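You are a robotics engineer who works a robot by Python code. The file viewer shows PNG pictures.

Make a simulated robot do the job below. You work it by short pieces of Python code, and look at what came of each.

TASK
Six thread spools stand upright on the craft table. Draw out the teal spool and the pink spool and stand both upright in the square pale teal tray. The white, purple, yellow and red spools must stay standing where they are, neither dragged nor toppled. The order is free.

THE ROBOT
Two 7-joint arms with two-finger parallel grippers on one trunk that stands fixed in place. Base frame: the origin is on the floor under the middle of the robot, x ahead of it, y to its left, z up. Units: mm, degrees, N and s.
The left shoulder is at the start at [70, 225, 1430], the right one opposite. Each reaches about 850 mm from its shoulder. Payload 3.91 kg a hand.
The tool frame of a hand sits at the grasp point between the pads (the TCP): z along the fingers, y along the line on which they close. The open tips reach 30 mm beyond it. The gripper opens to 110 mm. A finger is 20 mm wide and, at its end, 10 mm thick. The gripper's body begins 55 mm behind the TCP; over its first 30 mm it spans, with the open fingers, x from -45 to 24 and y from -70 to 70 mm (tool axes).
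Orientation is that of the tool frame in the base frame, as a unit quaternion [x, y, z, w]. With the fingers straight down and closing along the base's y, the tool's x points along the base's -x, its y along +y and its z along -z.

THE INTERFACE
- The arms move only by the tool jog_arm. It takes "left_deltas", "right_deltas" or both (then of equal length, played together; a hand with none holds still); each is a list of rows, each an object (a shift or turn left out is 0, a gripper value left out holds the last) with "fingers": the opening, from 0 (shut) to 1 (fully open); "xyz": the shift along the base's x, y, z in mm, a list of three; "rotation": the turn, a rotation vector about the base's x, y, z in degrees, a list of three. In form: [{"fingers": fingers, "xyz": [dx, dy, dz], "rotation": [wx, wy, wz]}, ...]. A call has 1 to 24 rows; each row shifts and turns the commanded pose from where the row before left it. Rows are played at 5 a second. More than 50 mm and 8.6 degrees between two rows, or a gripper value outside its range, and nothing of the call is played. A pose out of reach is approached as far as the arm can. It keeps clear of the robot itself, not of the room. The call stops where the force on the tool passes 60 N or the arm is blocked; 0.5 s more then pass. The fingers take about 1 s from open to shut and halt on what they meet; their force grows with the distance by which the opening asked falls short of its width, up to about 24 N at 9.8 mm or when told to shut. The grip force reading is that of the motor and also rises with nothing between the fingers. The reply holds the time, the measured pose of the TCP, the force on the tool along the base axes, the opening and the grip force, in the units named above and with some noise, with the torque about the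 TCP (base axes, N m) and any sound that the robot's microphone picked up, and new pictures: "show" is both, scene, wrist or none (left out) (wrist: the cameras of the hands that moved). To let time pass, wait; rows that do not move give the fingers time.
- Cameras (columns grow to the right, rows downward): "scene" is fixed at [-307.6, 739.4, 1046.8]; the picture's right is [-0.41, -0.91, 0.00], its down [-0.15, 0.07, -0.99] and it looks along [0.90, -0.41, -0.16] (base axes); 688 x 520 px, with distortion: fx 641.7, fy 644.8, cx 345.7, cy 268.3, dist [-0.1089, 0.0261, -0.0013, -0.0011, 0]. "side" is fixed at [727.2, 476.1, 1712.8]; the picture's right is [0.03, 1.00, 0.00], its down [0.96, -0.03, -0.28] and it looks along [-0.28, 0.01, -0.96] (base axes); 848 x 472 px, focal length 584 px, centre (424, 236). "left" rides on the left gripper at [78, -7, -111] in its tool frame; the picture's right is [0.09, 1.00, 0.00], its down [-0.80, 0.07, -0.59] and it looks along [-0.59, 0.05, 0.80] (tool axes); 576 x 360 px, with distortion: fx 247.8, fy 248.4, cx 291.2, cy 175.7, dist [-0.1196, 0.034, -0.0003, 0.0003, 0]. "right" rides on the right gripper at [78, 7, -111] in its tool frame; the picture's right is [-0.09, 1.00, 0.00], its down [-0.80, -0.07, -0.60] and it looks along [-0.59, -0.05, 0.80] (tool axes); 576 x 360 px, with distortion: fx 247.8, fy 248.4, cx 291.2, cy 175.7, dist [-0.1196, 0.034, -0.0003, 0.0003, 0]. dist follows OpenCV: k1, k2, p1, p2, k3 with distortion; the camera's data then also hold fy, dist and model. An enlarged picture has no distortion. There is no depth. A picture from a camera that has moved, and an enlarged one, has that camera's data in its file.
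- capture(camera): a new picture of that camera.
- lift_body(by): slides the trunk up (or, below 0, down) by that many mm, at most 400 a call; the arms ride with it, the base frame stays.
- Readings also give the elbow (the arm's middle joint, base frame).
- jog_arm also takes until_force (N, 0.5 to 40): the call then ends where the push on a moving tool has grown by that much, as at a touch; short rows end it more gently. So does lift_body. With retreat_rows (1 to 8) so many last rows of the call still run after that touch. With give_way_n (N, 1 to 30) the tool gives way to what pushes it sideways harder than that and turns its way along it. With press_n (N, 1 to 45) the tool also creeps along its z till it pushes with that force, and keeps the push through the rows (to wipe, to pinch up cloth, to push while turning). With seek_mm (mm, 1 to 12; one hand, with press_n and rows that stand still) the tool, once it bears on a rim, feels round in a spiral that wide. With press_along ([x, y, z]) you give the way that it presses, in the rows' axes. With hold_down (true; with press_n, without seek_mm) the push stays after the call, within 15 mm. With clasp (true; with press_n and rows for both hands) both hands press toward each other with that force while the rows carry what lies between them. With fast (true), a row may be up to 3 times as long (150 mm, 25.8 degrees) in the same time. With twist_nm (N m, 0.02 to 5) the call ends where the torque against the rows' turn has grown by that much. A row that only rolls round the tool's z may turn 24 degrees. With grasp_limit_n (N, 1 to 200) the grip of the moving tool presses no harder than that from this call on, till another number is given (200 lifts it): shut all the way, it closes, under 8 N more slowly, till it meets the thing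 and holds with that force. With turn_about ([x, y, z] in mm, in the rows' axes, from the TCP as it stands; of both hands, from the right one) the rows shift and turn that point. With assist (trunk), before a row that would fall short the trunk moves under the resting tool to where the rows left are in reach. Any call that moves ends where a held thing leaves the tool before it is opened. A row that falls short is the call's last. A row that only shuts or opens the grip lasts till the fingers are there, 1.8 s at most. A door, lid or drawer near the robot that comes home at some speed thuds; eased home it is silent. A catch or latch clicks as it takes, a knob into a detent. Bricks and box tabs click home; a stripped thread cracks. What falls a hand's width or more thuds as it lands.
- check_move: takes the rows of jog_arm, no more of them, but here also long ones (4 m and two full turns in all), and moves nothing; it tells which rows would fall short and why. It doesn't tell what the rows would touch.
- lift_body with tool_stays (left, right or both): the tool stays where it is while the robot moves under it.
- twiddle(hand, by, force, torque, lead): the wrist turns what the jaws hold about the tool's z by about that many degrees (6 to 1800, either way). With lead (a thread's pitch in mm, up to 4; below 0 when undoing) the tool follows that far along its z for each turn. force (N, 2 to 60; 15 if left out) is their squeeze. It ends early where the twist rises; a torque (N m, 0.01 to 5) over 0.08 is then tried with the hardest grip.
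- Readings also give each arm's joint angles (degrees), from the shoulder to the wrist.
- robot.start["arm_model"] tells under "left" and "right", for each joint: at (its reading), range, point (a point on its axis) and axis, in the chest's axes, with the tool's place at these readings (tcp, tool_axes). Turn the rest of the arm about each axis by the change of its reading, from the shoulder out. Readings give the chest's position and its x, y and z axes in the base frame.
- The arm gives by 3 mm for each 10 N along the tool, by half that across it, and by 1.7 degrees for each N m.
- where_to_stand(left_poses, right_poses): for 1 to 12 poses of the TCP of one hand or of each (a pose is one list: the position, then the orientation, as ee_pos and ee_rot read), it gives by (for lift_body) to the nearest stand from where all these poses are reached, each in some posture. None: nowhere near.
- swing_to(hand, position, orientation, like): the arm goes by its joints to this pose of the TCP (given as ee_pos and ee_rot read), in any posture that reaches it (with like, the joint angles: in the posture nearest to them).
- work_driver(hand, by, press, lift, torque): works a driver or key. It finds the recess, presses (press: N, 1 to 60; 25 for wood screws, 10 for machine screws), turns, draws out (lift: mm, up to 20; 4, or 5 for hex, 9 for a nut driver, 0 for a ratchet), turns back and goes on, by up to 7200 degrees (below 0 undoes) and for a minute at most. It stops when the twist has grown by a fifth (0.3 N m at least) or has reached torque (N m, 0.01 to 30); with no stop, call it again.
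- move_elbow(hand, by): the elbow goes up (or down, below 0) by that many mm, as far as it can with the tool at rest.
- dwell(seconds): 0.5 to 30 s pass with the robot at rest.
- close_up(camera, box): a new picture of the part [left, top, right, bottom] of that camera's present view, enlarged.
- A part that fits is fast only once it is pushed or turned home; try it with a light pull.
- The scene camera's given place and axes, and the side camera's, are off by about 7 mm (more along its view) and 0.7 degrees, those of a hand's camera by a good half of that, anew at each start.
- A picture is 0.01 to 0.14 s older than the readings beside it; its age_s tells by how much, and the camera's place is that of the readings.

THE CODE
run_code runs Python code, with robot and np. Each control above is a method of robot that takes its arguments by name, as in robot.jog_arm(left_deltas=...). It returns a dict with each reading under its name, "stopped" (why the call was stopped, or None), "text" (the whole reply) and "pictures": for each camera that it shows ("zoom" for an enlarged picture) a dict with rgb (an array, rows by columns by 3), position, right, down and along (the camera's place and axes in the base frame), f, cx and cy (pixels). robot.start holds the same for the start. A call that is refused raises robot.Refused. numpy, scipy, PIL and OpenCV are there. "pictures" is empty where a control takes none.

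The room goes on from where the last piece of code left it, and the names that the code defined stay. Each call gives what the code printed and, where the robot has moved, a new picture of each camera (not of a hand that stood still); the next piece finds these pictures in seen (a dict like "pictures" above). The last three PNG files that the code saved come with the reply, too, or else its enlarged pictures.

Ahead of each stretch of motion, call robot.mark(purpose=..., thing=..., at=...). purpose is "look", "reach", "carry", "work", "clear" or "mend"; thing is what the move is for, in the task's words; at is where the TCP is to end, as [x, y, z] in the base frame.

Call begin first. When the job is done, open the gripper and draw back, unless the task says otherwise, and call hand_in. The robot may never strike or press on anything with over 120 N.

Request:
begin()

```text
The code runs in /workdir/runs/start0.
t: 0.0
left_ee_pos: [329.6, 449.4, 991.2]
left_ee_rot: [0.0, 1.0, -0.001, -0.001]
left_wrist_force: [0.2, -0.1, 0.0]
left_moment: [-0.02, -0.01, -0.03]
left_gripper_width: 109.8
left_finger_force: 0.0
left_joint angles: [-12.1, 81.8, -15.4, 103.5, -64.6, -14.1, 100.5]
left_elbow: [79.6, 520.1, 1379.0]
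right_ee_pos: [443.7, 5.5, 1053.0]
right_ee_rot: [0.0, 1.0, -0.001, -0.001]
right_wrist_force: [0.2, -0.8, -0.5]
right_moment: [0.0, -0.02, -0.02]
right_gripper_width: 109.9
right_finger_force: 0.1
right_joint angles: [12.1, -6.0, -32.6, 96.2, 4.8, -109.5, 28.6]
right_elbow: [149.5, -181.8, 1143.9]
trunk travel left (down, up): [-925.0, 15.0]
chest position: [3.9, 3.6, 1429.5]
chest axes: [[1.0, 0.0004, -0.0028], [-0.0004, 1.0, -0.0023], [0.0028, 0.0023, 1.0]]
at 0 s; pictures: scene, right, left, side
```

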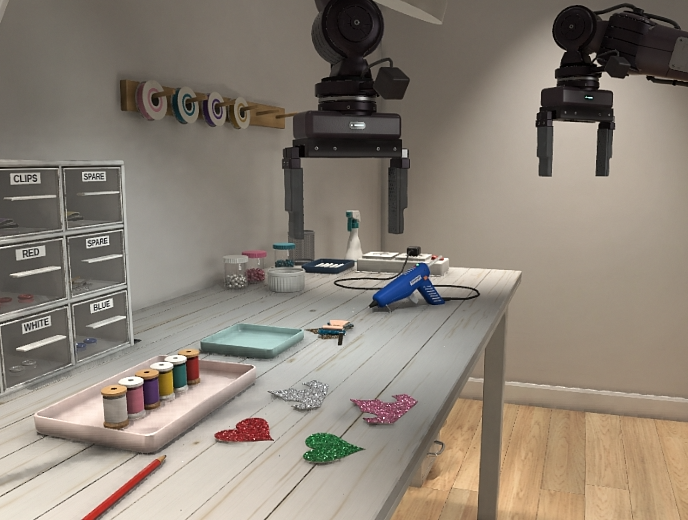

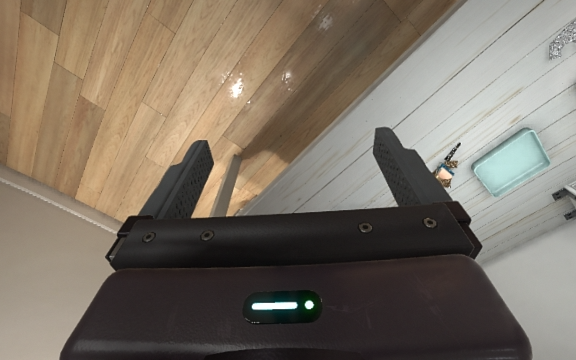

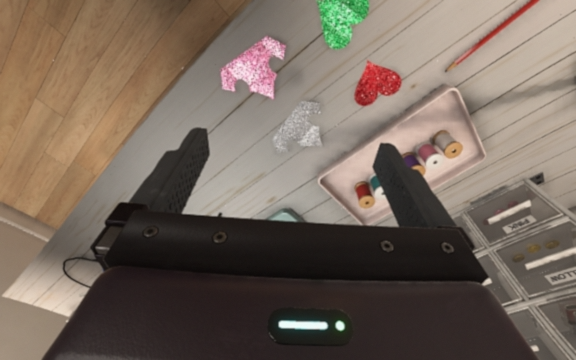

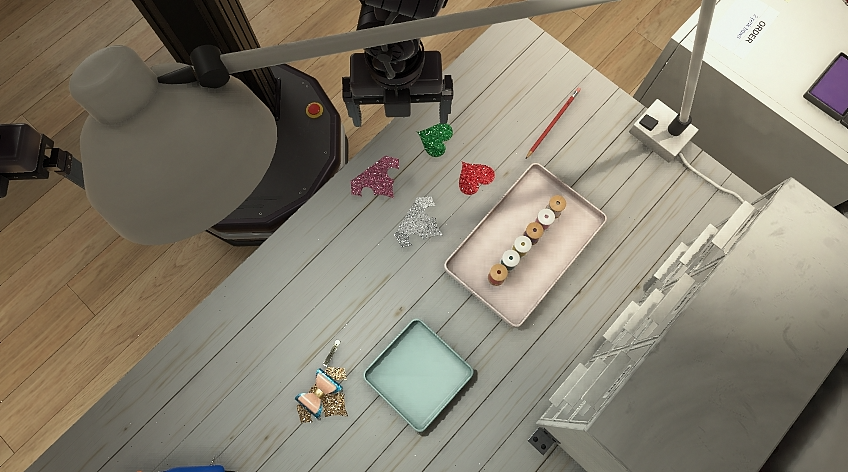

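```python
import json
print(robot.start.keys())
for k,v in robot.start['pictures'].items():
    print(k,{a:(b if a!='rgb' else b.shape) for a,b in v.items()})
print(robot.start['arm_model'])
z1=robot.close_up(camera='side',box=[440,155,620,335])
z2=robot.close_up(camera='scene',box=[80,325,220,440])
z3=robot.close_up(camera='side',box=[345,305,495,445])
for z in (z1,z2,z3):
    print({a:(b if a!='rgb' else b.shape) for a,b in z['pictures']['zoom'].items()})
```

```text
dict_keys(['stopped', 'text', 't', 'left_ee_pos', 'left_ee_rot', 'left_wrist_force', 'left_moment', 'left_gripper_width', 'left_finger_force', 'left_joint angles', 'left_elbow', 'right_ee_pos', 'right_ee_rot', 'right_wrist_force', 'right_moment', 'right_gripper_width', 'right_finger_force', 'right_joint angles', 'right_elbow', 'trunk travel left (down, up)', 'chest position', 'chest axes', 'pictures', 'arm_model'])
scene {'position': array([-307.6,  739.4, 1046.8]), 'right': array([-0.4112, -0.9116,  0.    ]), 'down': array([-0.1466,  0.0661, -0.987 ]), 'along': array([ 0.8997, -0.4058, -0.1608]), 'f': 641.7, 'cx': 345.7, 'cy': 268.3, 'fy': 644.8, 'dist': array([-0.1089,  0.0261, -0.0013, -0.0011,  0.    ]), 'model': 'radial', 'age_s': 0.029, 'rgb': (520, 688, 3)}
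right {'position': array([ 366. ,   11.7, 1164.9]), 'right': array([ 0.0874,  0.9962, -0.001 ]), 'down': array([ 0.8014, -0.0697,  0.5941]), 'along': array([ 0.5918, -0.0527, -0.8044]), 'f': 247.8, 'cx': 291.2, 'cy': 175.7, 'fy': 248.4, 'dist': array([-0.1196,  0.034 , -0.0003,  0.0003,  0.    ]), 'model': 'radial', 'age_s': 0.046, 'rgb': (360, 576, 3)}
left {'position': array([ 251.5,  442.3, 1103.6]), 'right': array([-8.890e-02,  9.961e-01, -7.000e-04]), 'down': array([0.8014, 0.072 , 0.5937]), 'along': array([ 0.5914,  0.0522, -0.8047]), 'f': 247.8, 'cx': 291.2, 'cy': 175.7, 'fy': 248.4, 'dist': array([-0.1196,  0.034 , -0.0003,  0.0003,  0.    ]), 'model': 'radial', 'age_s': 0.021, 'rgb': (360, 576, 3)}
side {'position': array([ 727.2,  476.1, 1712.8]), 'right': array([0.0344, 0.9994, 0.    ]), 'down': array([ 0.9589, -0.033 , -0.2817]), 'along': array([-0.2815,  0.0097, -0.9595]), 'f': 584.4, 'cx': 424.0, 'cy': 236.0, 'age_s': 0.056, 'rgb': (472, 848, 3)}
{'left': {'at': [-12.11, 81.83, -15.45, 103.47, -64.61, -14.09, 100.54], 'range': [[-66.0, 170.0], [-23.0, 147.0], [-147.0, 147.0], [2.0, 144.0], [-84.0, 84.0], [-115.0, 115.0], [-172.0, 172.0]], 'point': [[66.0, 151.7, 0.7], [66.0, 221.7, 0.9], [63.3, 310.8, -11.4], [74.9, 518.0, -49.3], [326.6, 461.2, -171.9], [323.6, 443.5, -244.7], [323.8, 443.6, -299.7]], 'axis': [[0.0, -1.0, -0.0023], [0.9783, 0.0005, -0.207], [0.0294, -0.9902, 0.1369], [-0.4581, -0.1351, -0.8786], [-0.1783, -0.9543, 0.2397], [-0.9831, 0.1828, -0.0035], [-0.0041, -0.0032, 1.0]], 'slides': [False, False, False, False, False, False, False], 'tcp': [324.4, 444.1, -434.7], 'tool_axes': [[-1.0, -0.0001, -0.0041], [-0.0001, 1.0, 0.0032], [0.0041, 0.0032, -1.0]]}, 'right': {'at': [12.1, -5.95, -32.64, 96.15, 4.77, -109.46, 28.56], 'range': [[-66.0,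 170.0], [-23.0, 147.0], [-147.0, 147.0], [2.0, 144.0], [-84.0, 84.0], [-115.0, 115.0], [-172.0, 172.0]], 'point': [[66.0, -158.3, 0.0], [66.0, -228.3, -0.1], [85.0, -218.7, -87.6], [145.6, -185.8, -286.9], [374.8, -33.9, -209.6], [436.8, -0.1, -184.2], [437.1, 0.1, -239.2]], 'axis': [[0.0, -1.0, -0.0023], [-0.9772, 0.0005, -0.2124], [0.2112, 0.106, -0.9717], [0.5456, -0.8376, 0.0273], [0.297, 0.1628, -0.9409], [0.4785, -0.8781, -0.0009], [0.0047, 0.0036, -1.0]], 'slides': [False, False, False, False, False, False, False], 'tcp': [437.7, 0.5, -374.2], 'tool_axes': [[-1.0, -0.0004, -0.0047], [-0.0004, 1.0, 0.0036], [0.0047, 0.0036, -1.0]]}}
{'position': array([ 727.2,  476.1, 1712.8]), 'right': array([0.0344, 0.9994, 0.    ]), 'down': array([ 0.9589, -0.033 , -0.2817]), 'along': array([-0.2815,  0.0097, -0.9595]), 'f': 1532.5, 'cx': 146.0, 'cy': 212.4, 'age_s': 0.056, 'rgb': (472, 848, 3)}
{'position': array([-307.6,  739.4, 1046.8]), 'right': array([-0.4112, -0.9116,  0.    ]), 'down': array([-0.1466,  0.0661, -0.987 ]), 'along': array([ 0.8997, -0.4058, -0.1608]), 'f': 2785.1, 'cx': 1209.6, 'cy': -246.6, 'age_s': 0.029, 'rgb': (516, 688, 3)}
{'position': array([ 727.2,  476.1, 1712.8]), 'right': array([0.0344, 0.9994, 0.    ]), 'down': array([ 0.9589, -0.033 , -0.2817]), 'along': array([-0.2815,  0.0097, -0.9595]), 'f': 1970.4, 'cx': 437.5, 'cy': -232.6, 'age_s': 0.056, 'rgb': (472, 848, 3)}
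at 0 s; pictures: 002_zoom.png, 003_zoom.png, 004_zoom.png
```

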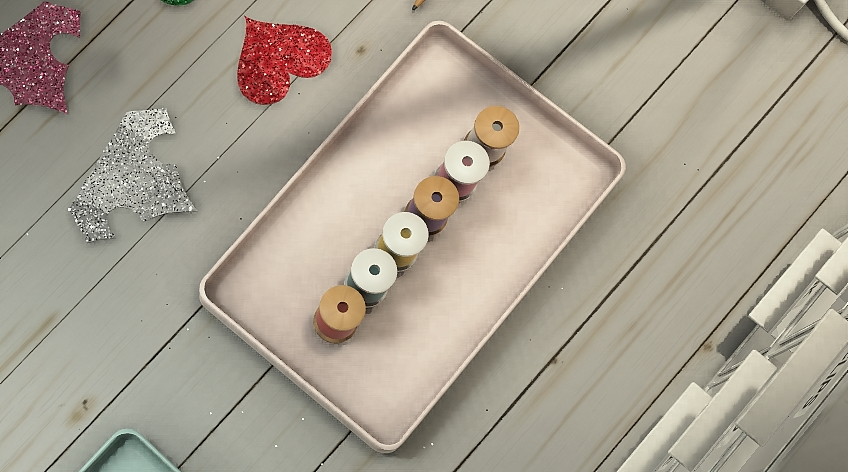

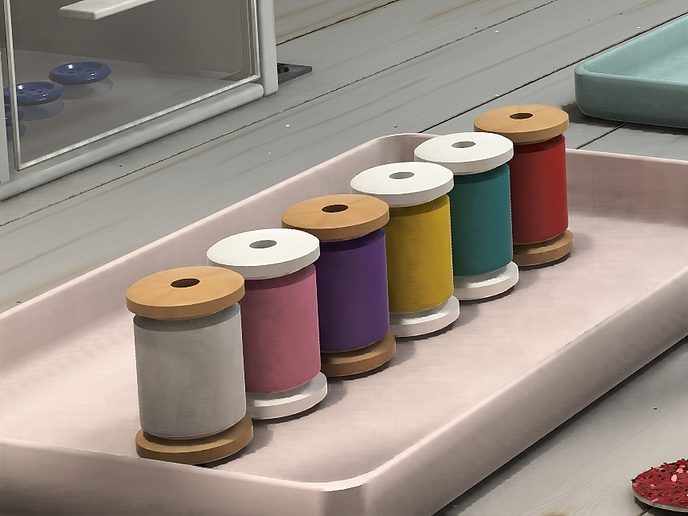

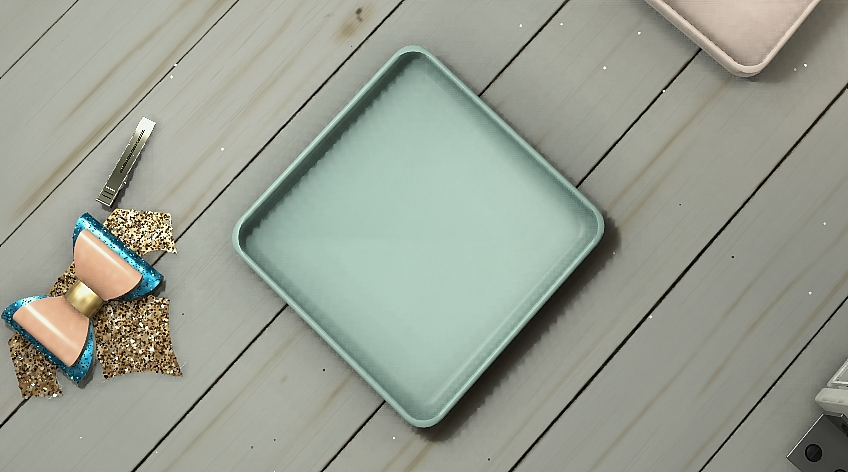

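```python
import cv2
from scipy.spatial.transform import Rotation as R
from PIL import Image
np.set_printoptions(precision=2,suppress=True)
def ray(c,u,v):
    fy=c.get('fy',c['f'])
    if 'dist' in c and c['dist'] is not None:
        K=np.array([[c['f'],0,c['cx']],[0,fy,c['cy']],[0,0,1]])
        x,y=cv2.undistortPoints(np.array([[[u,v]]],float),K,np.array(c['dist']))[0,0]
    else:
        x,y=(u-c['cx'])/c['f'],(v-c['cy'])/fy
    d=x*np.array(c['right'])+y*np.array(c['down'])+np.array(c['along'])
    return np.array(c['position'],float),d/np.linalg.norm(d)
def tri(*rs):
    A=np.zeros((3,3));b=np.zeros(3)
    for o,d in rs:
        M=np.eye(3)-np.outer(d,d);A+=M;b+=M@o
    p=np.linalg.solve(A,b)
    return p,[round(float(np.linalg.norm(np.cross(p-o,d))),1) for o,d in rs]
def onz(c,u,v,z):
    o,d=ray(c,u,v);return o+d*(z-o[2])/d[2]
def proj(c,p):
    q=np.array(p)-c['position'];x,y,z=q@c['right'],q@c['down'],q@c['along']
    x/=z;y/=z
    if 'dist' in c:
        k1,k2,p1,p2,k3=c['dist'];r2=x*x+y*y;s=1+k1*r2+k2*r2*r2
        x,y=x*s+2*p1*x*y+p2*(r2+2*x*x),y*s+p1*(r2+2*y*y)+2*p2*x*y
    return np.array([c['f']*x+c['cx'],c.get('fy',c['f'])*y+c['cy']])
Z1,Z2,Z3=[z['pictures']['zoom'] for z in (z1,z2,z3)]
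names=['white','pink','purple','yellow','teal','red']
sd=[(497.5,126),(467.5,161),(437,197),(405.5,233),(374.5,270),(343,307)]
sc=[(185,283),(263,244),(335,208.5),(401.5,175),(463,144.5),(521,115.5)]
for n,a,b in zip(names,sd,sc):
    print(n,tri(ray(Z1,*a),ray(Z2,*b)))
z4=robot.close_up(camera='left',box=[310,80,500,230]);Z4=z4['pictures']['zoom']
z5=robot.close_up(camera='scene',box=[190,295,330,385]);Z5=z5['pictures']['zoom']
z6=robot.close_up(camera='right',box=[425,110,565,210]);Z6=z6['pictures']['zoom']
```

```text
white (array([411.08, 703.38, 803.17]), [4.7, 4.7])
pink (array([433.42, 682.4 , 803.21]), [4.7, 4.7])
purple (array([456.03, 661.41, 803.01]), [4.7, 4.7])
yellow (array([478.42, 640.27, 803.02]), [4.4, 4.4])
teal (array([501.07, 619.45, 802.82]), [4.4, 4.4])
red (array([523.46, 598.52, 802.86]), [4.4, 4.4])
at 0 s; pictures: 005_zoom.png, 006_zoom.png, 007_zoom.png
```

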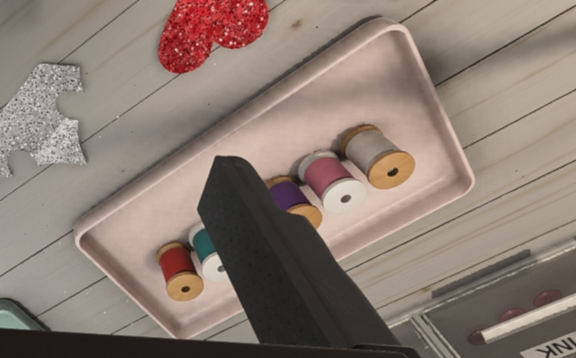

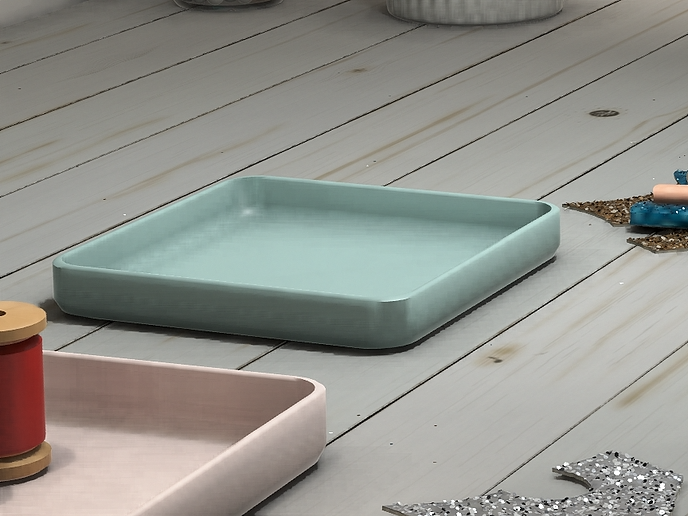

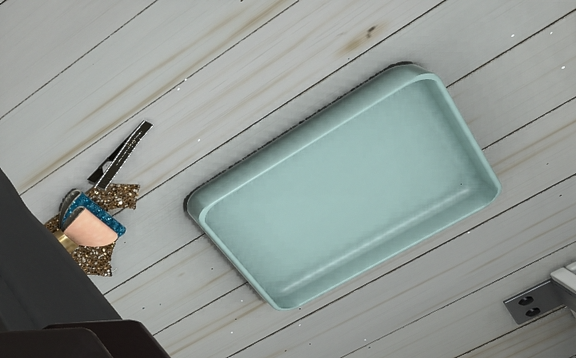

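```python
P=robot.start['pictures']
lf={'white':(392,172),'pink':(345.5,199),'red':(185,289),'teal':(221,268)}
for n,a,b in zip(names,sd,sc):
    if n in lf:
        print(n,'side+left',tri(ray(Z1,*a),ray(Z4,*lf[n])),'scene+left',tri(ray(Z2,*b),ray(Z4,*lf[n])))
print('lamp base',onz(P['side'],678,127,800))
r=robot.check_move(left_deltas=[{'xyz':[171,170,-115],'rotation':[0,0,-43],'fingers':0.55},{'xyz':[0,0,-80]},{'xyz':[0,0,80]},{'xyz':[190,-165,0]},{'xyz':[0,0,-80]},{'xyz':[0,0,80]},{'xyz':[-258,228,0]},{'xyz':[0,0,-80]}])
print(r)
z7=robot.close_up(camera='scene',box=[260,120,440,255]);Z7=z7['pictures']['zoom']
z8=robot.close_up(camera='side',box=[320,40,480,140]);Z8=z8['pictures']['zoom']
z9=robot.close_up(camera='side',box=[440,0,780,190]);Z9=z9['pictures']['zoom']
```

```text
white side+left (array([410.03, 707.9 , 793.19]), [3.3, 3.3]) scene+left (array([407.2 , 698.13, 802.34]), [1.2, 1.2])
pink side+left (array([432.86, 686.3 , 794.04]), [3.4, 3.4]) scene+left (array([429.52, 677.33, 802.59]), [1.1, 1.1])
teal side+left (array([501.05, 621.71, 793.73]), [3.8, 3.8]) scene+left (array([495.98, 614.59, 802.41]), [1.6, 1.6])
red side+left (array([523.71, 600.37, 794.46]), [3.9, 3.9]) scene+left (array([518.25, 593.81, 802.66]), [1.5, 1.5])
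lamp base [278.93 929.23 800.  ]
{'stopped': None, 'text': 'left hand would fall short: row 1, 2, 3, 4, 5, 6, 7, 8 (row 1: the arm is stretched; short by 24.0 mm and 4.0 degrees; the last pose is in reach with the trunk moved by -250.0 mm; with assist the robot looks for a place from which the rows are in reach)', 'left hand would fall short': 'row 1, 2, 3, 4, 5, 6, 7, 8 (row 1: the arm is stretched; short by 24.0 mm and 4.0 degrees; the last pose is in reach with the trunk moved by -250.0 mm; with assist the robot looks for a place from which the rows are in reach)', 'pictures': {}}
at 0 s; pictures: scene, side, 009_zoom.png, 010_zoom.png, 011_zoom.png
```

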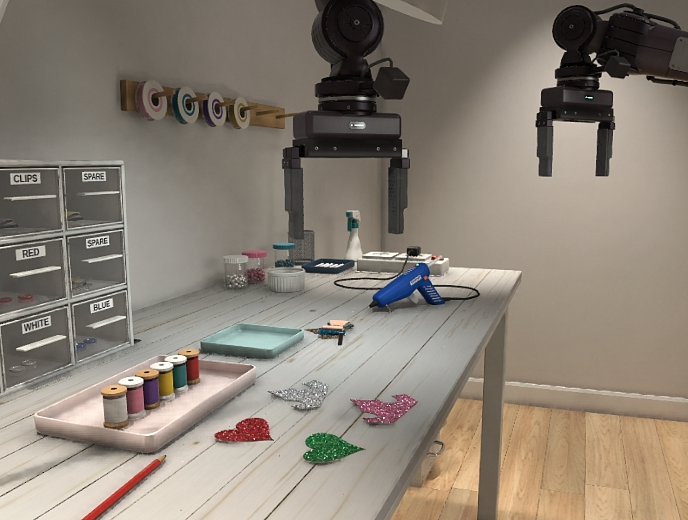

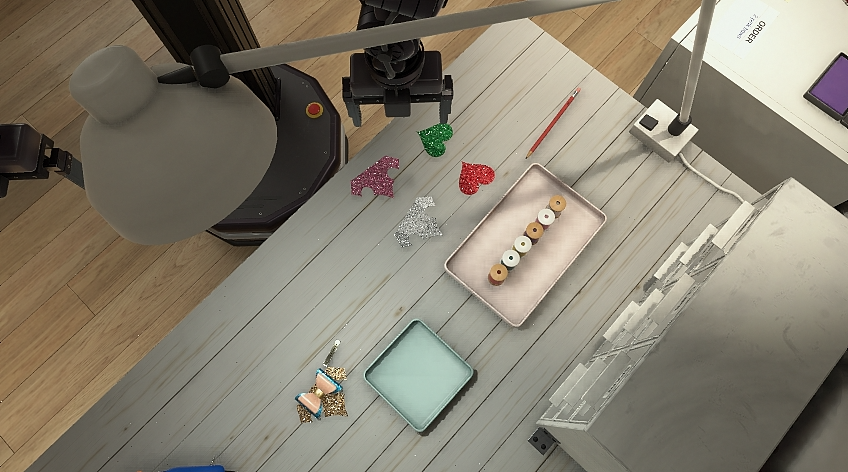

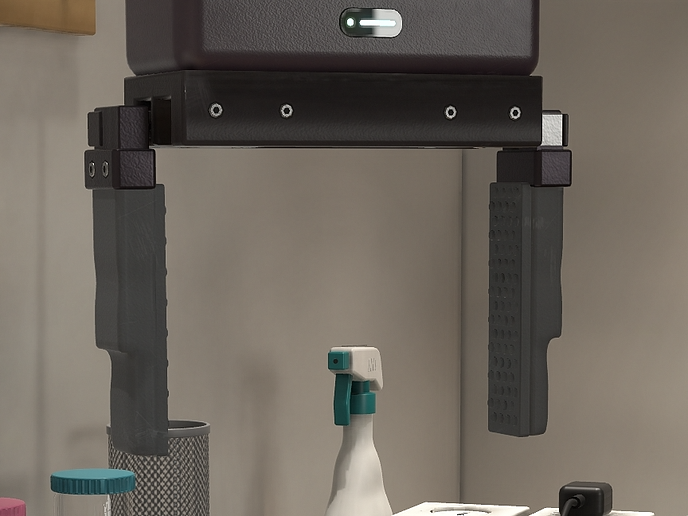

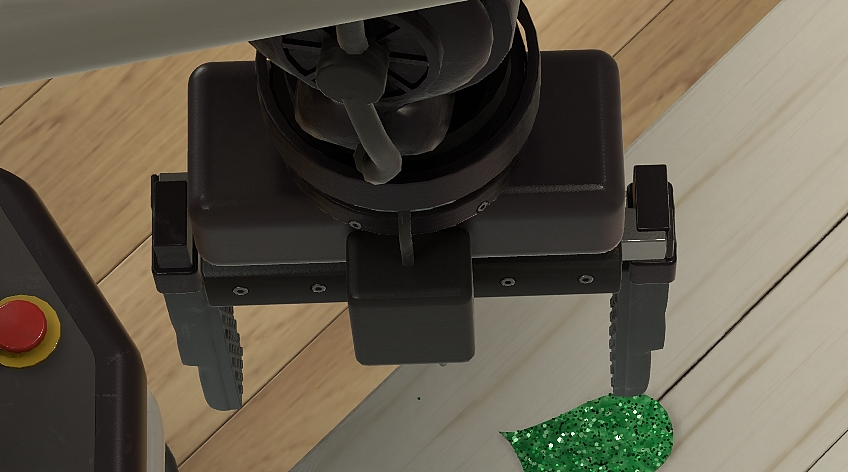

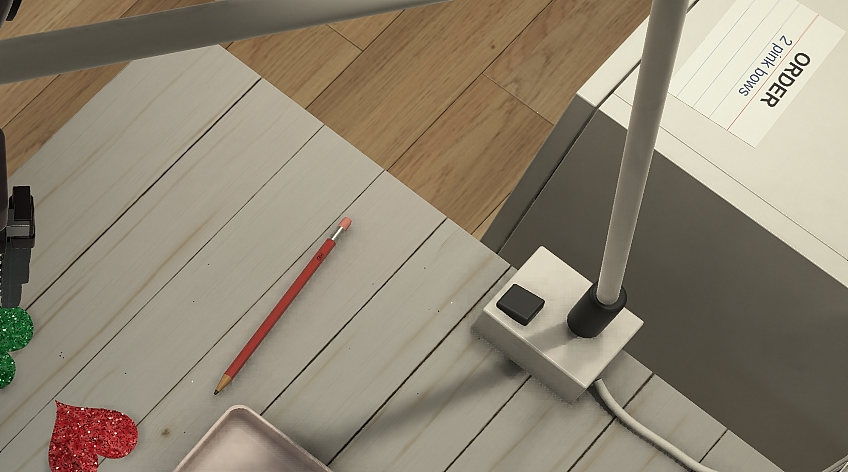

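```python
Rdown=R.from_quat([0,1,0,0]); Rg=R.from_euler('z',-43,degrees=True)*Rdown; qg=list(Rg.as_quat())
cs=[onz(Z3,u,v,772) for u,v in [(413,45),(604,228),(424,427),(233,240)]]
print(np.array(cs),np.mean(cs,0))
print('table edge',onz(P['side'],500,22,755),onz(P['side'],35,472,755))
print('cabinet',onz(P['side'],545,430,755),onz(P['side'],620,355,755))
tc=np.mean(cs,0)
poses=[[500,617,795],[500,617,885],[432,680,795],[432,680,885],[tc[0]+18,tc[1]-17,795],[tc[0]+18,tc[1]-17,880],[tc[0]-18,tc[1]+17,795]]
print(robot.where_to_stand(left_poses=[[float(x) for x in p+qg] for p in poses])['text'])
am=robot.start['arm_model']['left']
def fk(q,chest):
    T=np.eye(4);pts=[]
    for i in range(7):
        p=np.array(am['point'][i]);a=np.array(am['axis'][i]);a=a/np.linalg.norm(a)
        pts.append(T[:3,:3]@p+T[:3,3]+chest)
        Ri=R.from_rotvec(a*np.radians(q[i]-am['at'][i])).as_matrix()
        Ti=np.eye(4);Ti[:3,:3]=Ri;Ti[:3,3]=p-Ri@p;T=T@Ti
    return T[:3,:3]@np.array(am['tcp'])+T[:3,3]+chest,T[:3,:3]@np.array(am['tool_axes']).T,np.array(pts)
from scipy.optimize import least_squares
lo,hi=np.array(am['range']).T
def ik(p,Rt,chest,q0):
    def f(q):
        t,M,_=fk(q,chest)
        return np.r_[t-p,300*R.from_matrix(M@Rt.as_matrix().T).as_rotvec(),0.02*(q-q0)]
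    s=least_squares(f,q0,bounds=(lo,hi));return s.x,np.linalg.norm(s.fun[:6])
for dz in (-150,-200,-250):
    ch=np.array([3.9,3.6,1429.5+dz]);q=np.array(am['at'])
    print(dz)
    for p,Rt in [([330,449,991],Rdown)]+[(poses[i],Rg) for i in (1,0,4,3,2)]:
        q,e=ik(np.array(p),Rt,ch,q);pts=fk(q,ch)[2]
        print('  ',np.round(p),q.round(0),round(e,1),'elbow',pts[3].round(),'j5',pts[4].round())
za=robot.close_up(camera='scene',box=[140,365,340,490]);ZA=za['pictures']['zoom']
zb=robot.close_up(camera='left',box=[270,0,480,130]);ZB=zb['pictures']['zoom']
zc=robot.close_up(camera='side',box=[345,110,565,230]);ZC=zc['pictures']['zoom']
```

```text
[[588.95 469.16 772.  ]
 [677.25 555.41 772.  ]
 [762.25 468.78 772.  ]
 [676.75 382.72 772.  ]] [676.3  469.02 772.  ]
table edge [ 24.62 645.83 755.  ] [ 801.13 -120.81  755.  ]
cabinet [767.17 663.17 755.  ] [656.83 794.62 755.  ]
by: None
-150
   [330 449 991] [  9. 108. -28. 118. -66.   8. 114.] 0.0 elbow [  74.  513. 1368.] j5 [ 326.  440. 1255.]
   [500 617 885] [ 59.  47. -11.  10. -69. -55. -16.] 0.1 elbow [ 258.  442. 1192.] j5 [ 445.  645. 1118.]
   [500 617 795] [ 51.  40.  12.   5. -30. -62. -55.] 0.1 elbow [ 261.  420. 1154.] j5 [ 435.  603. 1020.]
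   [694. 452. 795.] [ 60.  17.  10.   7.  -0. -63. -63.] 57.2 elbow [ 327.  319. 1155.] j5 [ 569.  407. 1032.]
   [432 680 885] [ 30.  34.  45.  48. -18. -93. -79.] 0.0 elbow [ 204.  405. 1079.] j5 [ 372.  635. 1072.]
   [432 680 795] [ 34.  38.  38.  25. -11. -74. -84.] 0.0 elbow [ 213.  419. 1101.] j5 [ 377.  633. 1005.]
-200
   [330 449 991] [ 16. 111. -26. 120. -73.  14. 114.] 0.0 elbow [  58.  508. 1332.] j5 [ 323.  433. 1254.]
   [500 617 885] [-66. 137.  -8.  59. -12.  47.  85.] 8.2 elbow [ 276.  432. 1302.] j5 [ 458.  569. 1130.]
   [500 617 795] [-66. 131.  -4.  69. -14.  32.  81.] 62.2 elbow [ 258.  451. 1293.] j5 [ 424.  556. 1086.]
   [694. 452. 795.] [-66. 147.   8.  71. -17.  30.  98.] 142.8 elbow [ 309.  386. 1316.] j5 [ 520.  417. 1126.]
   [432 680 885] [-65. 129. -13.  56. -10.  49.  78.] 0.0 elbow [ 246.  461. 1292.] j5 [ 403.  631. 1124.]
   [432 680 795] [-66. 123.  -6.  64. -16.  34.  71.] 49.7 elbow [ 224.  479. 1278.] j5 [ 375.  612. 1076.]
-250
   [330 449 991] [ 22. 112. -21. 119. -82.  19. 113.] 0.0 elbow [  48.  506. 1285.] j5 [ 321.  427. 1252.]
   [500 617 885] [-61. 135.  -3.  58. -27.  50.  73.] 0.0 elbow [ 265.  437. 1268.] j5 [ 474.  565. 1123.]
   [500 617 795] [-66. 135.  -6.  64. -13.  40.  83.] 30.7 elbow [ 269.  440. 1248.] j5 [ 444.  562. 1058.]
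   [694. 452. 795.] [-66. 147.  11.  66. -22.  34.  95.] 114.7 elbow [ 309.  385. 1267.] j5 [ 537.  417. 1097.]
   [432 680 885] [-55. 130. -17.  60. -17.  52.  72.] 0.0 elbow [ 235.  458. 1275.] j5 [ 407.  627. 1122.]
   [432 680 795] [-66. 126.  -9.  59. -14.  42.  73.] 19.6 elbow [ 237.  470. 1234.] j5 [ 393.  622. 1050.]
at 0 s; pictures: scene, side, 014_zoom.png, 015_zoom.png, 016_zoom.png
```

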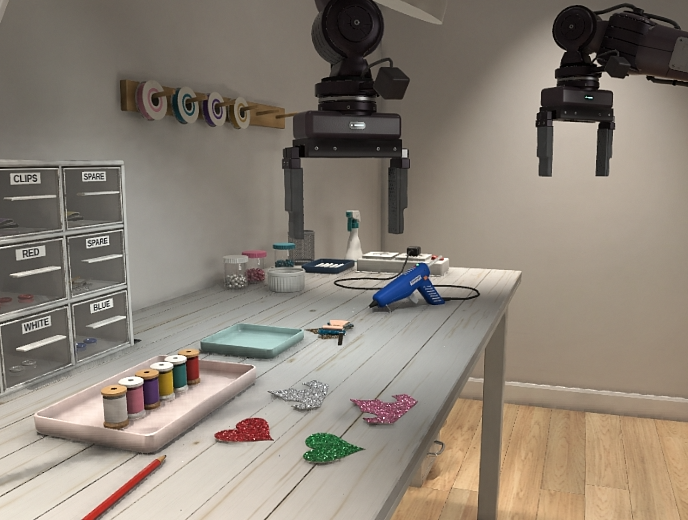

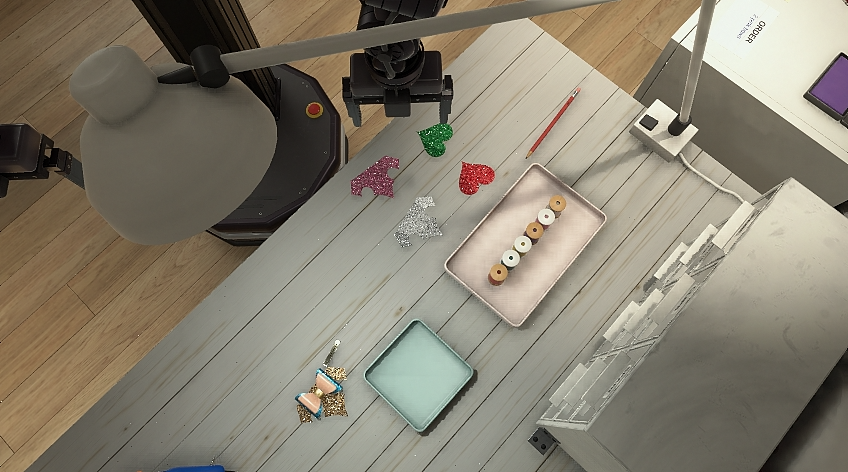

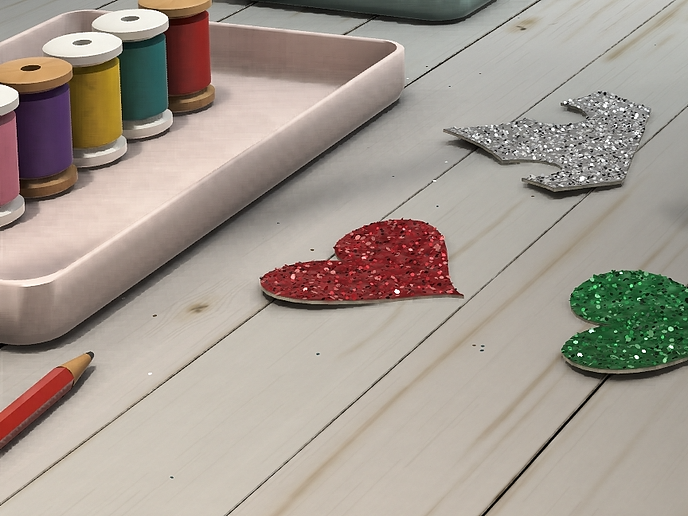

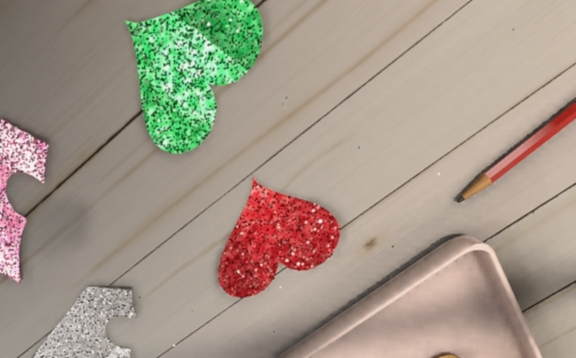

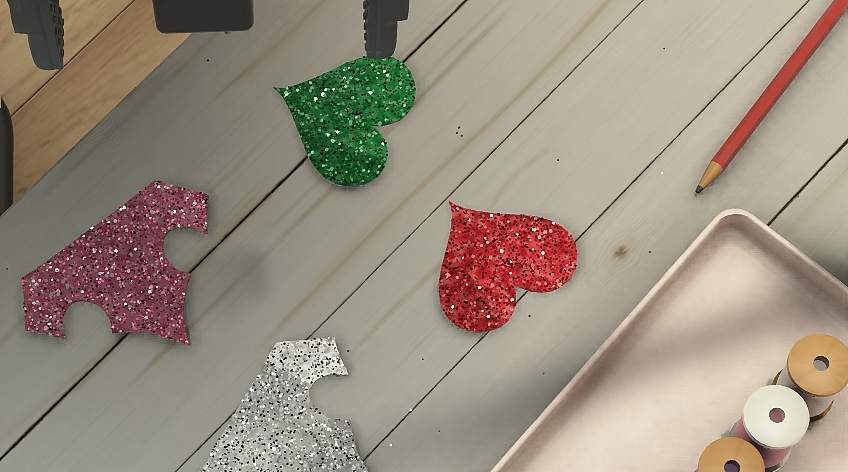

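```python
S=robot.start
def pose(r,h='left'): return np.array(r[h+'_ee_pos'],float),R.from_quat(r[h+'_ee_rot'])
p0,R0=pose(S)
obs=[] # (camname, cam, point, uv, sigma)
for n,a,b in zip(names,sd,sc):
    obs+= [('side',Z1,n,a,0.7),('scene',Z2,n,b,0.8)]
    if n in lf: obs.append(('left',Z4,n,lf[n],1.2))
for n,a,b,c in [('rtip',(463,296),(253,178),(450,201)),('pencil',(93,354),(456,201),(697,193)),('speck',(150,374),(439,173.5),(662,172.5)),('knot',(197,308),(371,243),(620,253)),('dots',(480,347),(286,101),(459,131))]:
    obs+=[('scene',ZA,n,a,1.5),('left',ZB,n,b,1.5),('side',ZC,n,c,1.5)]
obs+=[('left',ZB,'gtip',(125,21),1.5),('side',ZC,'gtip',(274,88),1.5)]
obs+=[('side',Z3,'knot2',(359,14),2),('right',Z6,'knot2',(371,34),2),('scene',Z5,'knot2',(495,359),3)]
obs+=[('side',Z3,'sp2',(520,25.5),1),('right',Z6,'sp2',(512,36),1),('side',Z3,'sp3',(222,149),1),('right',Z6,'sp3',(199,139),1),('side',Z3,'sp4',(394,438),1),('right',Z6,'sp4',(232,332),1)]
toolpts=['sa1','sa2','sa3','sa4','sb1','sb2','sb3','sb4']
tobs=[('scene',Z7,(1,2),(216,110)),('scene',Z7,(1,1),(287,111)),('scene',Z7,(1,-1),(451,113)),('scene',Z7,(1,-2),(515,113)),
      ('side',Z8,(-1,-2),(241,291)),('side',Z8,(-1,-1),(319,288)),('side',Z8,(-1,1),(507,282)),('side',Z8,(-1,2),(586,279)),
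      ('left',P['left'],(1,-2),(150.5,231.5)),('left',P['left'],(1,-1),(219.5,237.5)),('left',P['left'],(1,1),(387,246)),('left',P['left'],(1,2),(447.5,247.5))]
def adj(c,d):
    M=np.array([c['right'],c['down'],c['along']]).T
    M2=M@R.from_rotvec(np.radians(d[3:])).as_matrix()
    e={k:v for k,v in c.items() if k!='rgb'};e['position']=np.array(c['position'])+M@d[:3];e['right'],e['down'],e['along']=M2.T
    return e
cn=['scene','side','left','right']
sig={'scene':[4,4,7,.4,.4,.4],'side':[4,4,7,.4,.4,.4],'left':[2.3,2.3,4,.25,.25,.25],'right':[2.3,2.3,4,.25,.25,.25]}
def BA(obs):
    pn=sorted({o[2] for o in obs})
    x0=np.r_[np.zeros(24),[15,-15,30,53,-65,0],np.concatenate([tri(*[ray(o[1],*o[3]) for o in obs if o[2]==n])[0] for n in pn])]
    def f(x):
        D={n:x[6*i:6*i+6] for i,n in enumerate(cn)};a,a2,b1,b2,c,y0=x[24:30];X=dict(zip(pn,x[30:].reshape(-1,3)))
        r=[D[n]/sig[n] for n in cn]+[[y0/0.5,(a+a2)/1.0]]
        for k,cam,n,uv,s in obs: r.append((proj(adj(cam,D[k]),X[n])-uv)/s)
        for k,cam,(sx,iy),uv in tobs:
            pt=p0+R0.apply([a if sx>0 else a2,y0+np.sign(iy)*(b1 if abs(iy)==1 else b2),c])
            r.append((proj(adj(cam,D[k]),pt)-uv)/1.5)
        tz=np.array([X[n][2] for n in ('speck','knot','dots','knot2','sp2','sp3','sp4')]);r.append((tz-tz.mean())/0.4)
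        return np.concatenate(r)
    s=least_squares(f,x0,loss='soft_l1',f_scale=2);x=s.x
    sdv=np.sqrt(np.diag(np.linalg.inv(s.jac.T@s.jac)))
    print('rms',np.sqrt(np.mean(s.fun**2)),'max',np.abs(s.fun).max(),'screws',x[24:30])
    return {n:x[6*i:6*i+6] for i,n in enumerate(cn)},dict(zip(pn,x[30:].reshape(-1,3))),dict(zip(pn,sdv[30:].reshape(-1,3)))
D,X,SD=BA(obs)
print(D)
for n in X: print(n,X[n],SD[n])
def Rt(yaw,tilt): return R.from_euler('z',yaw,degrees=True)*R.from_euler('y',-tilt,degrees=True)*Rdown
print(Rt(-43,22).as_matrix())
for tilt in (15,22):
    ps=[list(map(float,list(p)+list(Rt(y,tilt).as_quat()))) for p,y in [([500,617,795],-43),([500,617,870],-43),([432,680,795],-43),([432,680,870],-43),([690,467,795],0),([690,467,860],0),([650,467,795],0)]]
    print(tilt,robot.where_to_stand(left_poses=ps)['text'])
```

```text
rms 2.158341968056588 max 24.274964769845383 screws [ 22.86 -22.88  25.14  45.93 -70.04  -0.06]
{'scene': array([-7.66,  3.14, -5.26,  0.1 ,  0.62,  0.06]), 'side': array([-1.27, -2.1 , -3.6 ,  0.15, -0.5 ,  0.38]), 'left': array([-2.07, -0.04, -5.08, -0.12,  0.11,  0.01]), 'right': array([ 1.89,  0.15,  3.68,  0.06,  0.98, -0.47])}
dots [269.03 554.84 755.23] [1.26 1.24 3.47]
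gtip [244.31 469.29 757.57] [1.36 1.06 4.22]
knot [332.97 625.57 754.94] [1.31 1.53 3.49]
knot2 [565.96 433.12 754.96] [1.93 1.3  3.51]
pencil [306.33 661.66 758.47] [1.35 1.71 3.47]
pink [429.42 678.82 801.51] [1.38 1.75 3.34]
purple [452.11 657.58 801.34] [1.43 1.66 3.36]
red [519.89 593.97 801.33] [1.61 1.41 3.42]
rtip [304.72 548.27 755.93] [1.22 1.2  3.49]
sp2 [574.08 511.29 754.84] [1.95 1.35 3.52]
sp3 [627.44 365.53 755.04] [2.15 1.46 3.48]
sp4 [764.24 442.84 755.02] [3.05 1.67 3.51]
speck [293.98 647.55 754.95] [1.34 1.64 3.48]
teal [497.39 615.21 801.22] [1.53 1.48 3.4 ]
white [406.93 700.02 801.43] [1.36 1.85 3.33]
yellow [474.63 636.33 801.4 ] [1.47 1.57 3.38]
[[-0.68  0.68  0.27]
 [ 0.63  0.73 -0.26]
 [-0.37  0.   -0.93]]
15 by: -400.0
22 by: -400.0
at 0 s; pictures: scene, side
```

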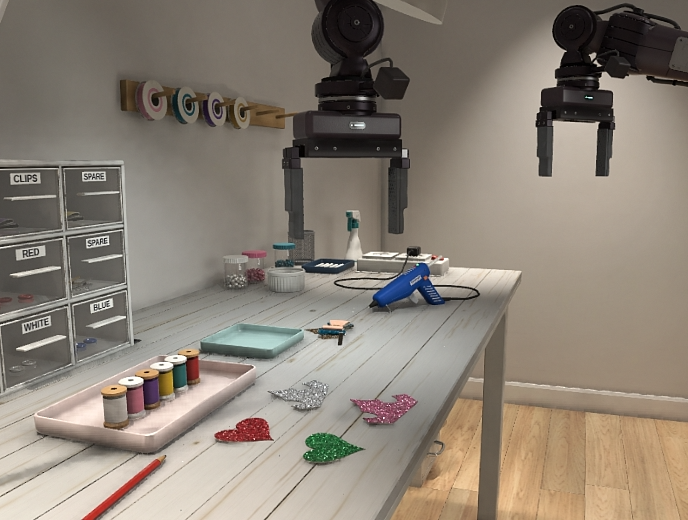

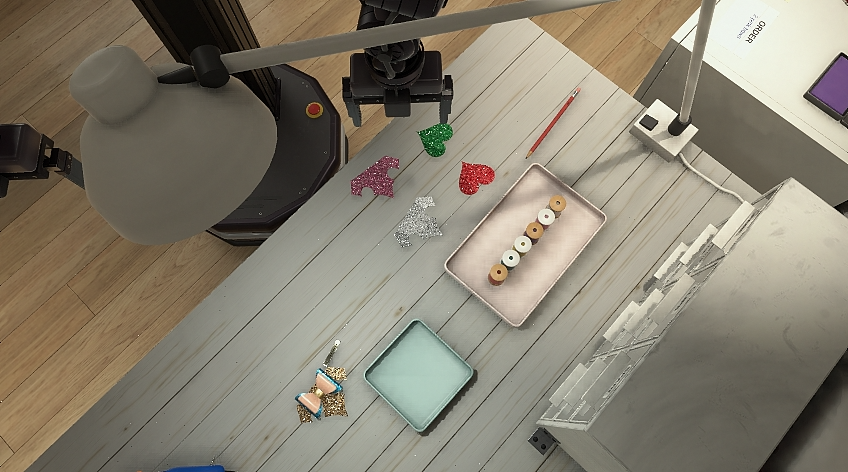

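```python
obs=[o for o in obs if o[2]!='sp4']+[('side',Z3,'sp4',(394,438),1),('right',Z6,'sp4',(301,323),1.5)]
D,X,SD=BA(obs);print(D,X['teal'],X['pink'],X['knot'])
Z3a=adj(Z3,D['side']);cs=np.array([onz(Z3a,u,v,772) for u,v in [(413,45),(604,228),(424,427),(233,240)]]);print(cs,cs.mean(0))
def longrows(p,Rc,wps):
    rows=[]
    for q,Rq in wps:
        rows.append({'xyz':[float(a) for a in np.array(q)-p],'rotation':[float(a) for a in (Rq*Rc.inv()).as_rotvec(degrees=True)]});p=np.array(q,float);Rc=Rq
    return rows
for tilt in (20,25,30):
  for dz in (300,350,400):
    A=Rt(-43,tilt);B=Rt(0,tilt)
    w=[([410,560,900],A),([410,560,900+dz],A),([497,615,870+dz],A),([497,615,795+dz],A),([497,615,860+dz],A),([690,465,860+dz],B),([690,465,795+dz],B),([690,465,865+dz],B),([429,679,865+dz],A),([429,679,795+dz],A),([429,679,865+dz],A),([650,465,860+dz],B),([650,465,795+dz],B)]
    print(tilt,dz,robot.check_move(left_deltas=longrows(p0,R0,w))['text'])
```

```text
rms 3.181659789161652 max 35.37267079796735 screws [ 23.19 -23.43  25.07  45.81 -67.51  -0.06]
{'scene': array([-4.78,  5.13, -4.4 ,  0.07,  0.4 ,  0.01]), 'side': array([ 0.44, -1.02,  0.36,  0.18, -0.57,  0.1 ]), 'left': array([-2.22, -1.75, -3.03, -0.13,  0.19, -0.15]), 'right': array([ 1.75,  0.4 , -5.9 ,  0.65,  0.13,  0.05])} [496.54 615.65 798.73] [428.38 678.92 799.06] [332.27 625.3  752.53]
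[[584.57 460.19 772.  ]
 [672.88 546.5  772.  ]
 [757.95 460.02 772.  ]
 [672.49 373.75 772.  ]] [671.97 460.12 772.  ]
20 300 every row is in reach
20 350 left hand would fall short: row 7 (row 7: joint 1, 2 at its end (1 is at the shoulder); short by 34.0 mm and 0.0 degrees; another posture of the arm reaches the last pose; with assist the robot looks for a place from which the rows are in reach)
20 400 every row is in reach
25 300 every row is in reach
25 350 left hand would fall short: row 7 (row 7: joint 1, 2 at its end (1 is at the shoulder); short by 6.0 mm and 0.0 degrees; another posture of the arm reaches the last pose; with assist the robot looks for a place from which the rows are in reach)
25 400 every row is in reach
30 300 every row is in reach
30 350 every row is in reach
30 400 every row is in reach
at 0 s; pictures: scene, side
```

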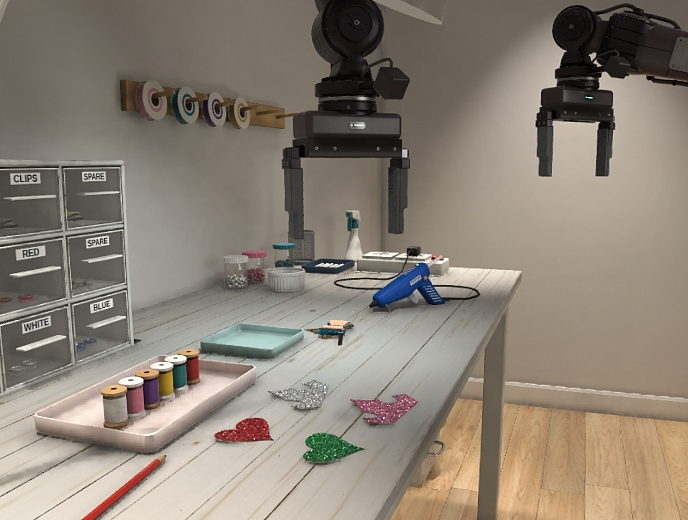

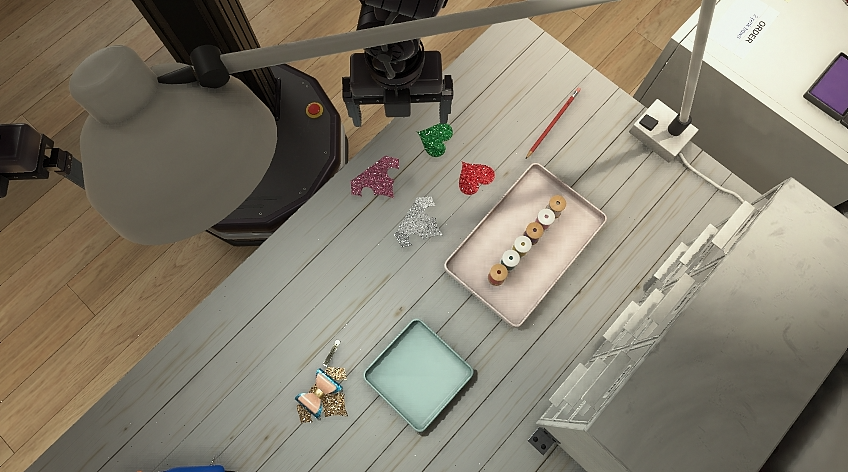

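```python
obs=[o for o in obs if o[2]!='sp4']+[('side',Z3,'sp4',(394,438),1),('right',Z6,'sp4',tuple(proj(adj(Z6,D['right']),onz(Z3a,394,438,753))),50)]
D,X,SD=BA(obs);print(D,X['teal'],X['pink'],X['knot'])
TILT=25;A=Rt(-43.3,TILT);B=Rt(0,TILT)
def mkrows(ps,Rs,fs=None):
    rows=[]
    for i in range(1,len(ps)):
        row={'xyz':[float(a) for a in ps[i]-ps[i-1]],'rotation':[float(a) for a in (Rs[i]*Rs[i-1].inv()).as_rotvec(degrees=True)]}
        if fs is not None: row['fingers']=float(fs[i])
        assert np.linalg.norm(row['xyz'])<50 and np.linalg.norm(row['rotation'])<8.6,row
        rows.append(row)
    return rows
def line(p,Rc,q,Rq,n,f0=None,f1=None):
    t=np.linspace(0,1,n+1);s=0.25*t+0.75*(3*t*t-2*t**3);w=(Rq*Rc.inv()).as_rotvec();q=np.array(q,float)
    return mkrows([p+(q-p)*a for a in s],[R.from_rotvec(w*a)*Rc for a in s],None if f1 is None else f0+(f1-f0)*t)
def show(r):
    print('stopped:',r['stopped'])
    for k in ('t','left_ee_pos','left_ee_rot','left_wrist_force','left_gripper_width','left_finger_force','left_joint angles','left_elbow','right_ee_pos','chest position'): print(' ',k,r.get(k))
    ex=set(r)-set(S)
    for k in ex: print(' ',k,r[k])
W1=np.array([430,560,885.])
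rows=line(p0,R0,W1,A,10,1,0.5)
c=robot.check_move(left_deltas=rows)['text'];print(c)
if c.startswith('every'):
    robot.mark(purpose='reach',thing='teal spool',at=[497,615,797])
    r=robot.jog_arm(left_deltas=rows);show(r)
```

```text
rms 0.43034886537592043 max 1.8986496233293864 screws [ 23.18 -23.49  25.01  45.71 -68.32  -0.01]
{'scene': array([-5.48,  4.31, -2.73,  0.1 ,  0.45,  0.06]), 'side': array([-0.38, -1.4 ,  1.39,  0.19, -0.52,  0.17]), 'left': array([-2.12, -1.25, -3.49, -0.17,  0.17, -0.08]), 'right': array([ 0.76, -0.66, -7.59,  0.04,  0.32, -0.25])} [496.47 615.18 800.4 ] [428.55 678.37 800.7 ] [332.59 625.02 754.23]
every row is in reach
stopped: None
  t 2.6
  left_ee_pos [431.5, 560.4, 886.1]
  left_ee_rot [0.361, 0.907, -0.08, 0.201]
  left_wrist_force [-0.7, 0.2, -0.3]
  left_gripper_width 55.6
  left_finger_force 0.1
  left_joint angles [27.2, 55.8, -40.8, 33.7, -56.8, 15.3, 7.4]
  left_elbow [163.1, 463.9, 1279.5]
  right_ee_pos [443.5, 5.1, 1052.7]
  chest position [4.3, 3.9, 1429.5]
  left joints allow a turn about the tool's z of [250.0, -360.0]
at 3 s; pictures: scene, left, side
```

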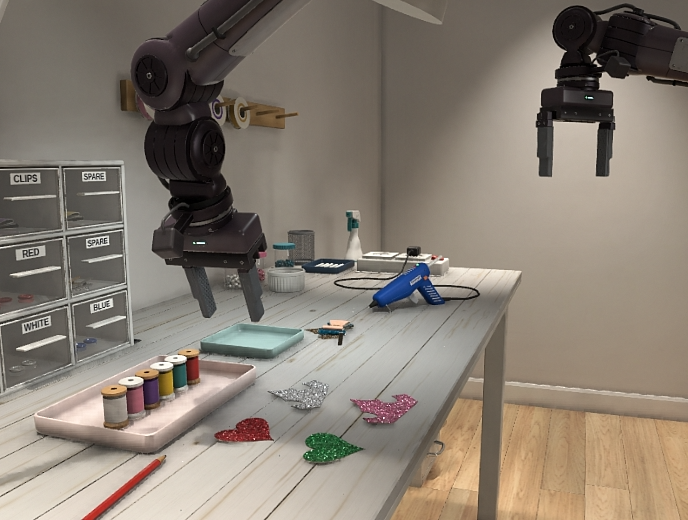

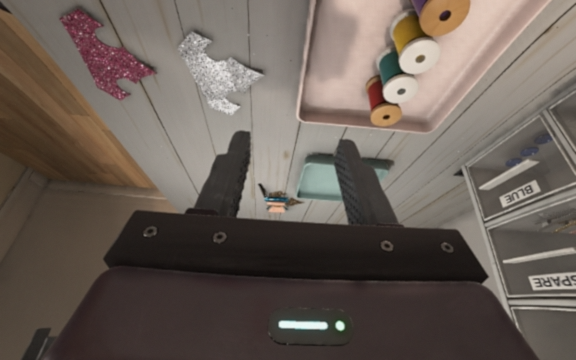

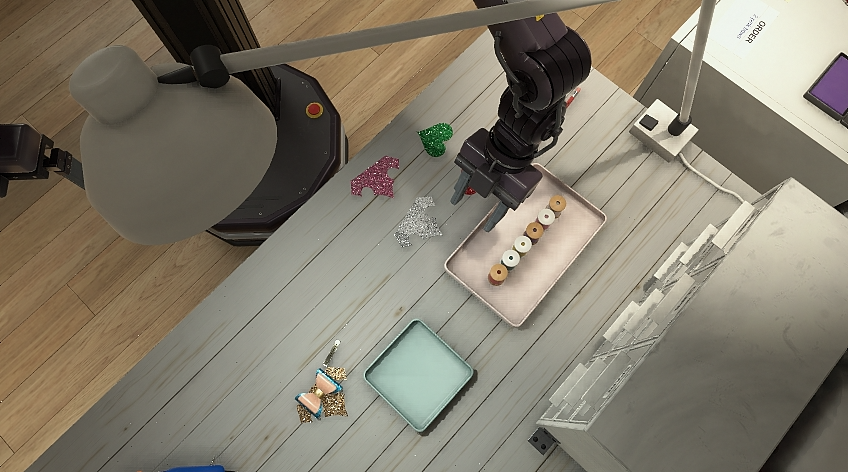

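```python
p1,R1=pose(r)
L1=robot.close_up(camera='left',box=[280,0,500,137])['pictures']['zoom']
for dz in (240,260,280,300,320):
    w=[(W1+[0,0,dz],A),([497,615,860+dz],A),([497,615,795+dz],A),([497,615,860+dz],A),([690,460,860+dz],B),([690,460,795+dz],B),([690,460,865+dz],B),([429,679,865+dz],A),([429,679,795+dz],A),([429,679,865+dz],A),([650,460,860+dz],B),([650,460,795+dz],B)]
    print(dz,robot.check_move(left_deltas=longrows(W1,A,w))['text'])
for n in names[2:]: print(n,proj(adj(L1,D['left']),X[n]))
```

```text
240 every row is in reach
260 every row is in reach
280 every row is in reach
300 every row is in reach
320 every row is in reach
purple [419.28  51.3 ]
yellow [348.48 165.66]
teal [298.   247.74]
red [259.58 309.82]
at 3 s; pictures: scene, side, 034_zoom.png
```

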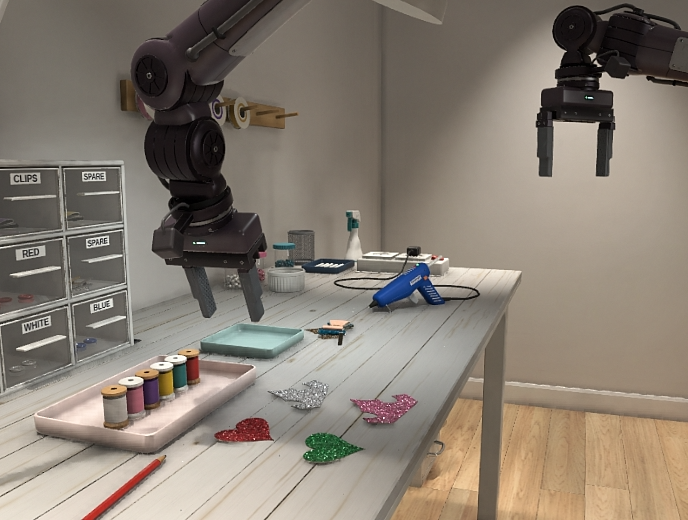

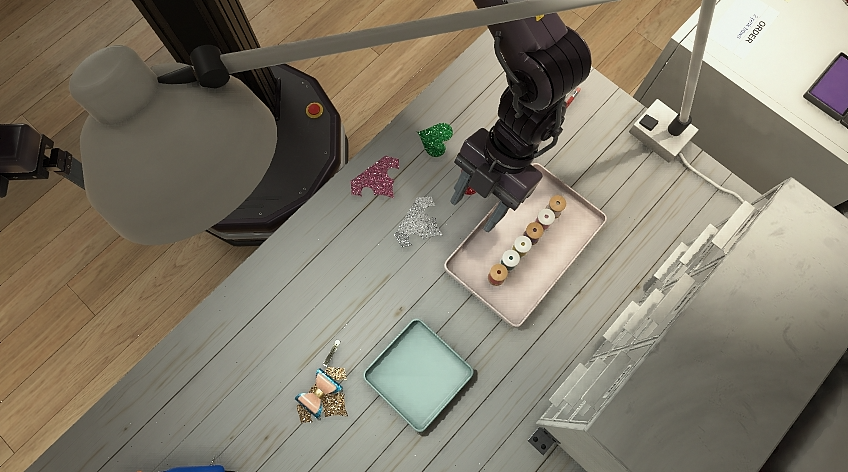

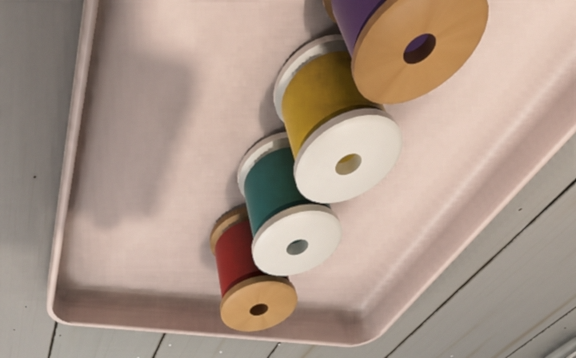

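```python
obs+=[('left',L1,n,uv,2.0) for n,uv in [('purple',(419.5,48.5)),('yellow',(348,164.5)),('teal',(297.5,247)),('red',(259,309.5))]]
r=robot.lift_body(by=-280,tool_stays='left');show(r)
```

```text
stopped: None
  t 7.4
  left_ee_pos [433.1, 559.5, 887.8]
  left_ee_rot [0.361, 0.907, -0.081, 0.2]
  left_wrist_force [-1.0, 0.5, 0.3]
  left_gripper_width 55.6
  left_finger_force 0.1
  left_joint angles [5.8, 101.6, -23.4, 83.8, -55.4, 31.6, 46.5]
  left_elbow [84.4, 517.5, 1201.2]
  right_ee_pos [441.7, 5.5, 773.8]
  chest position [2.9, 3.3, 1149.8]
at 7 s; pictures: scene, right, side
```

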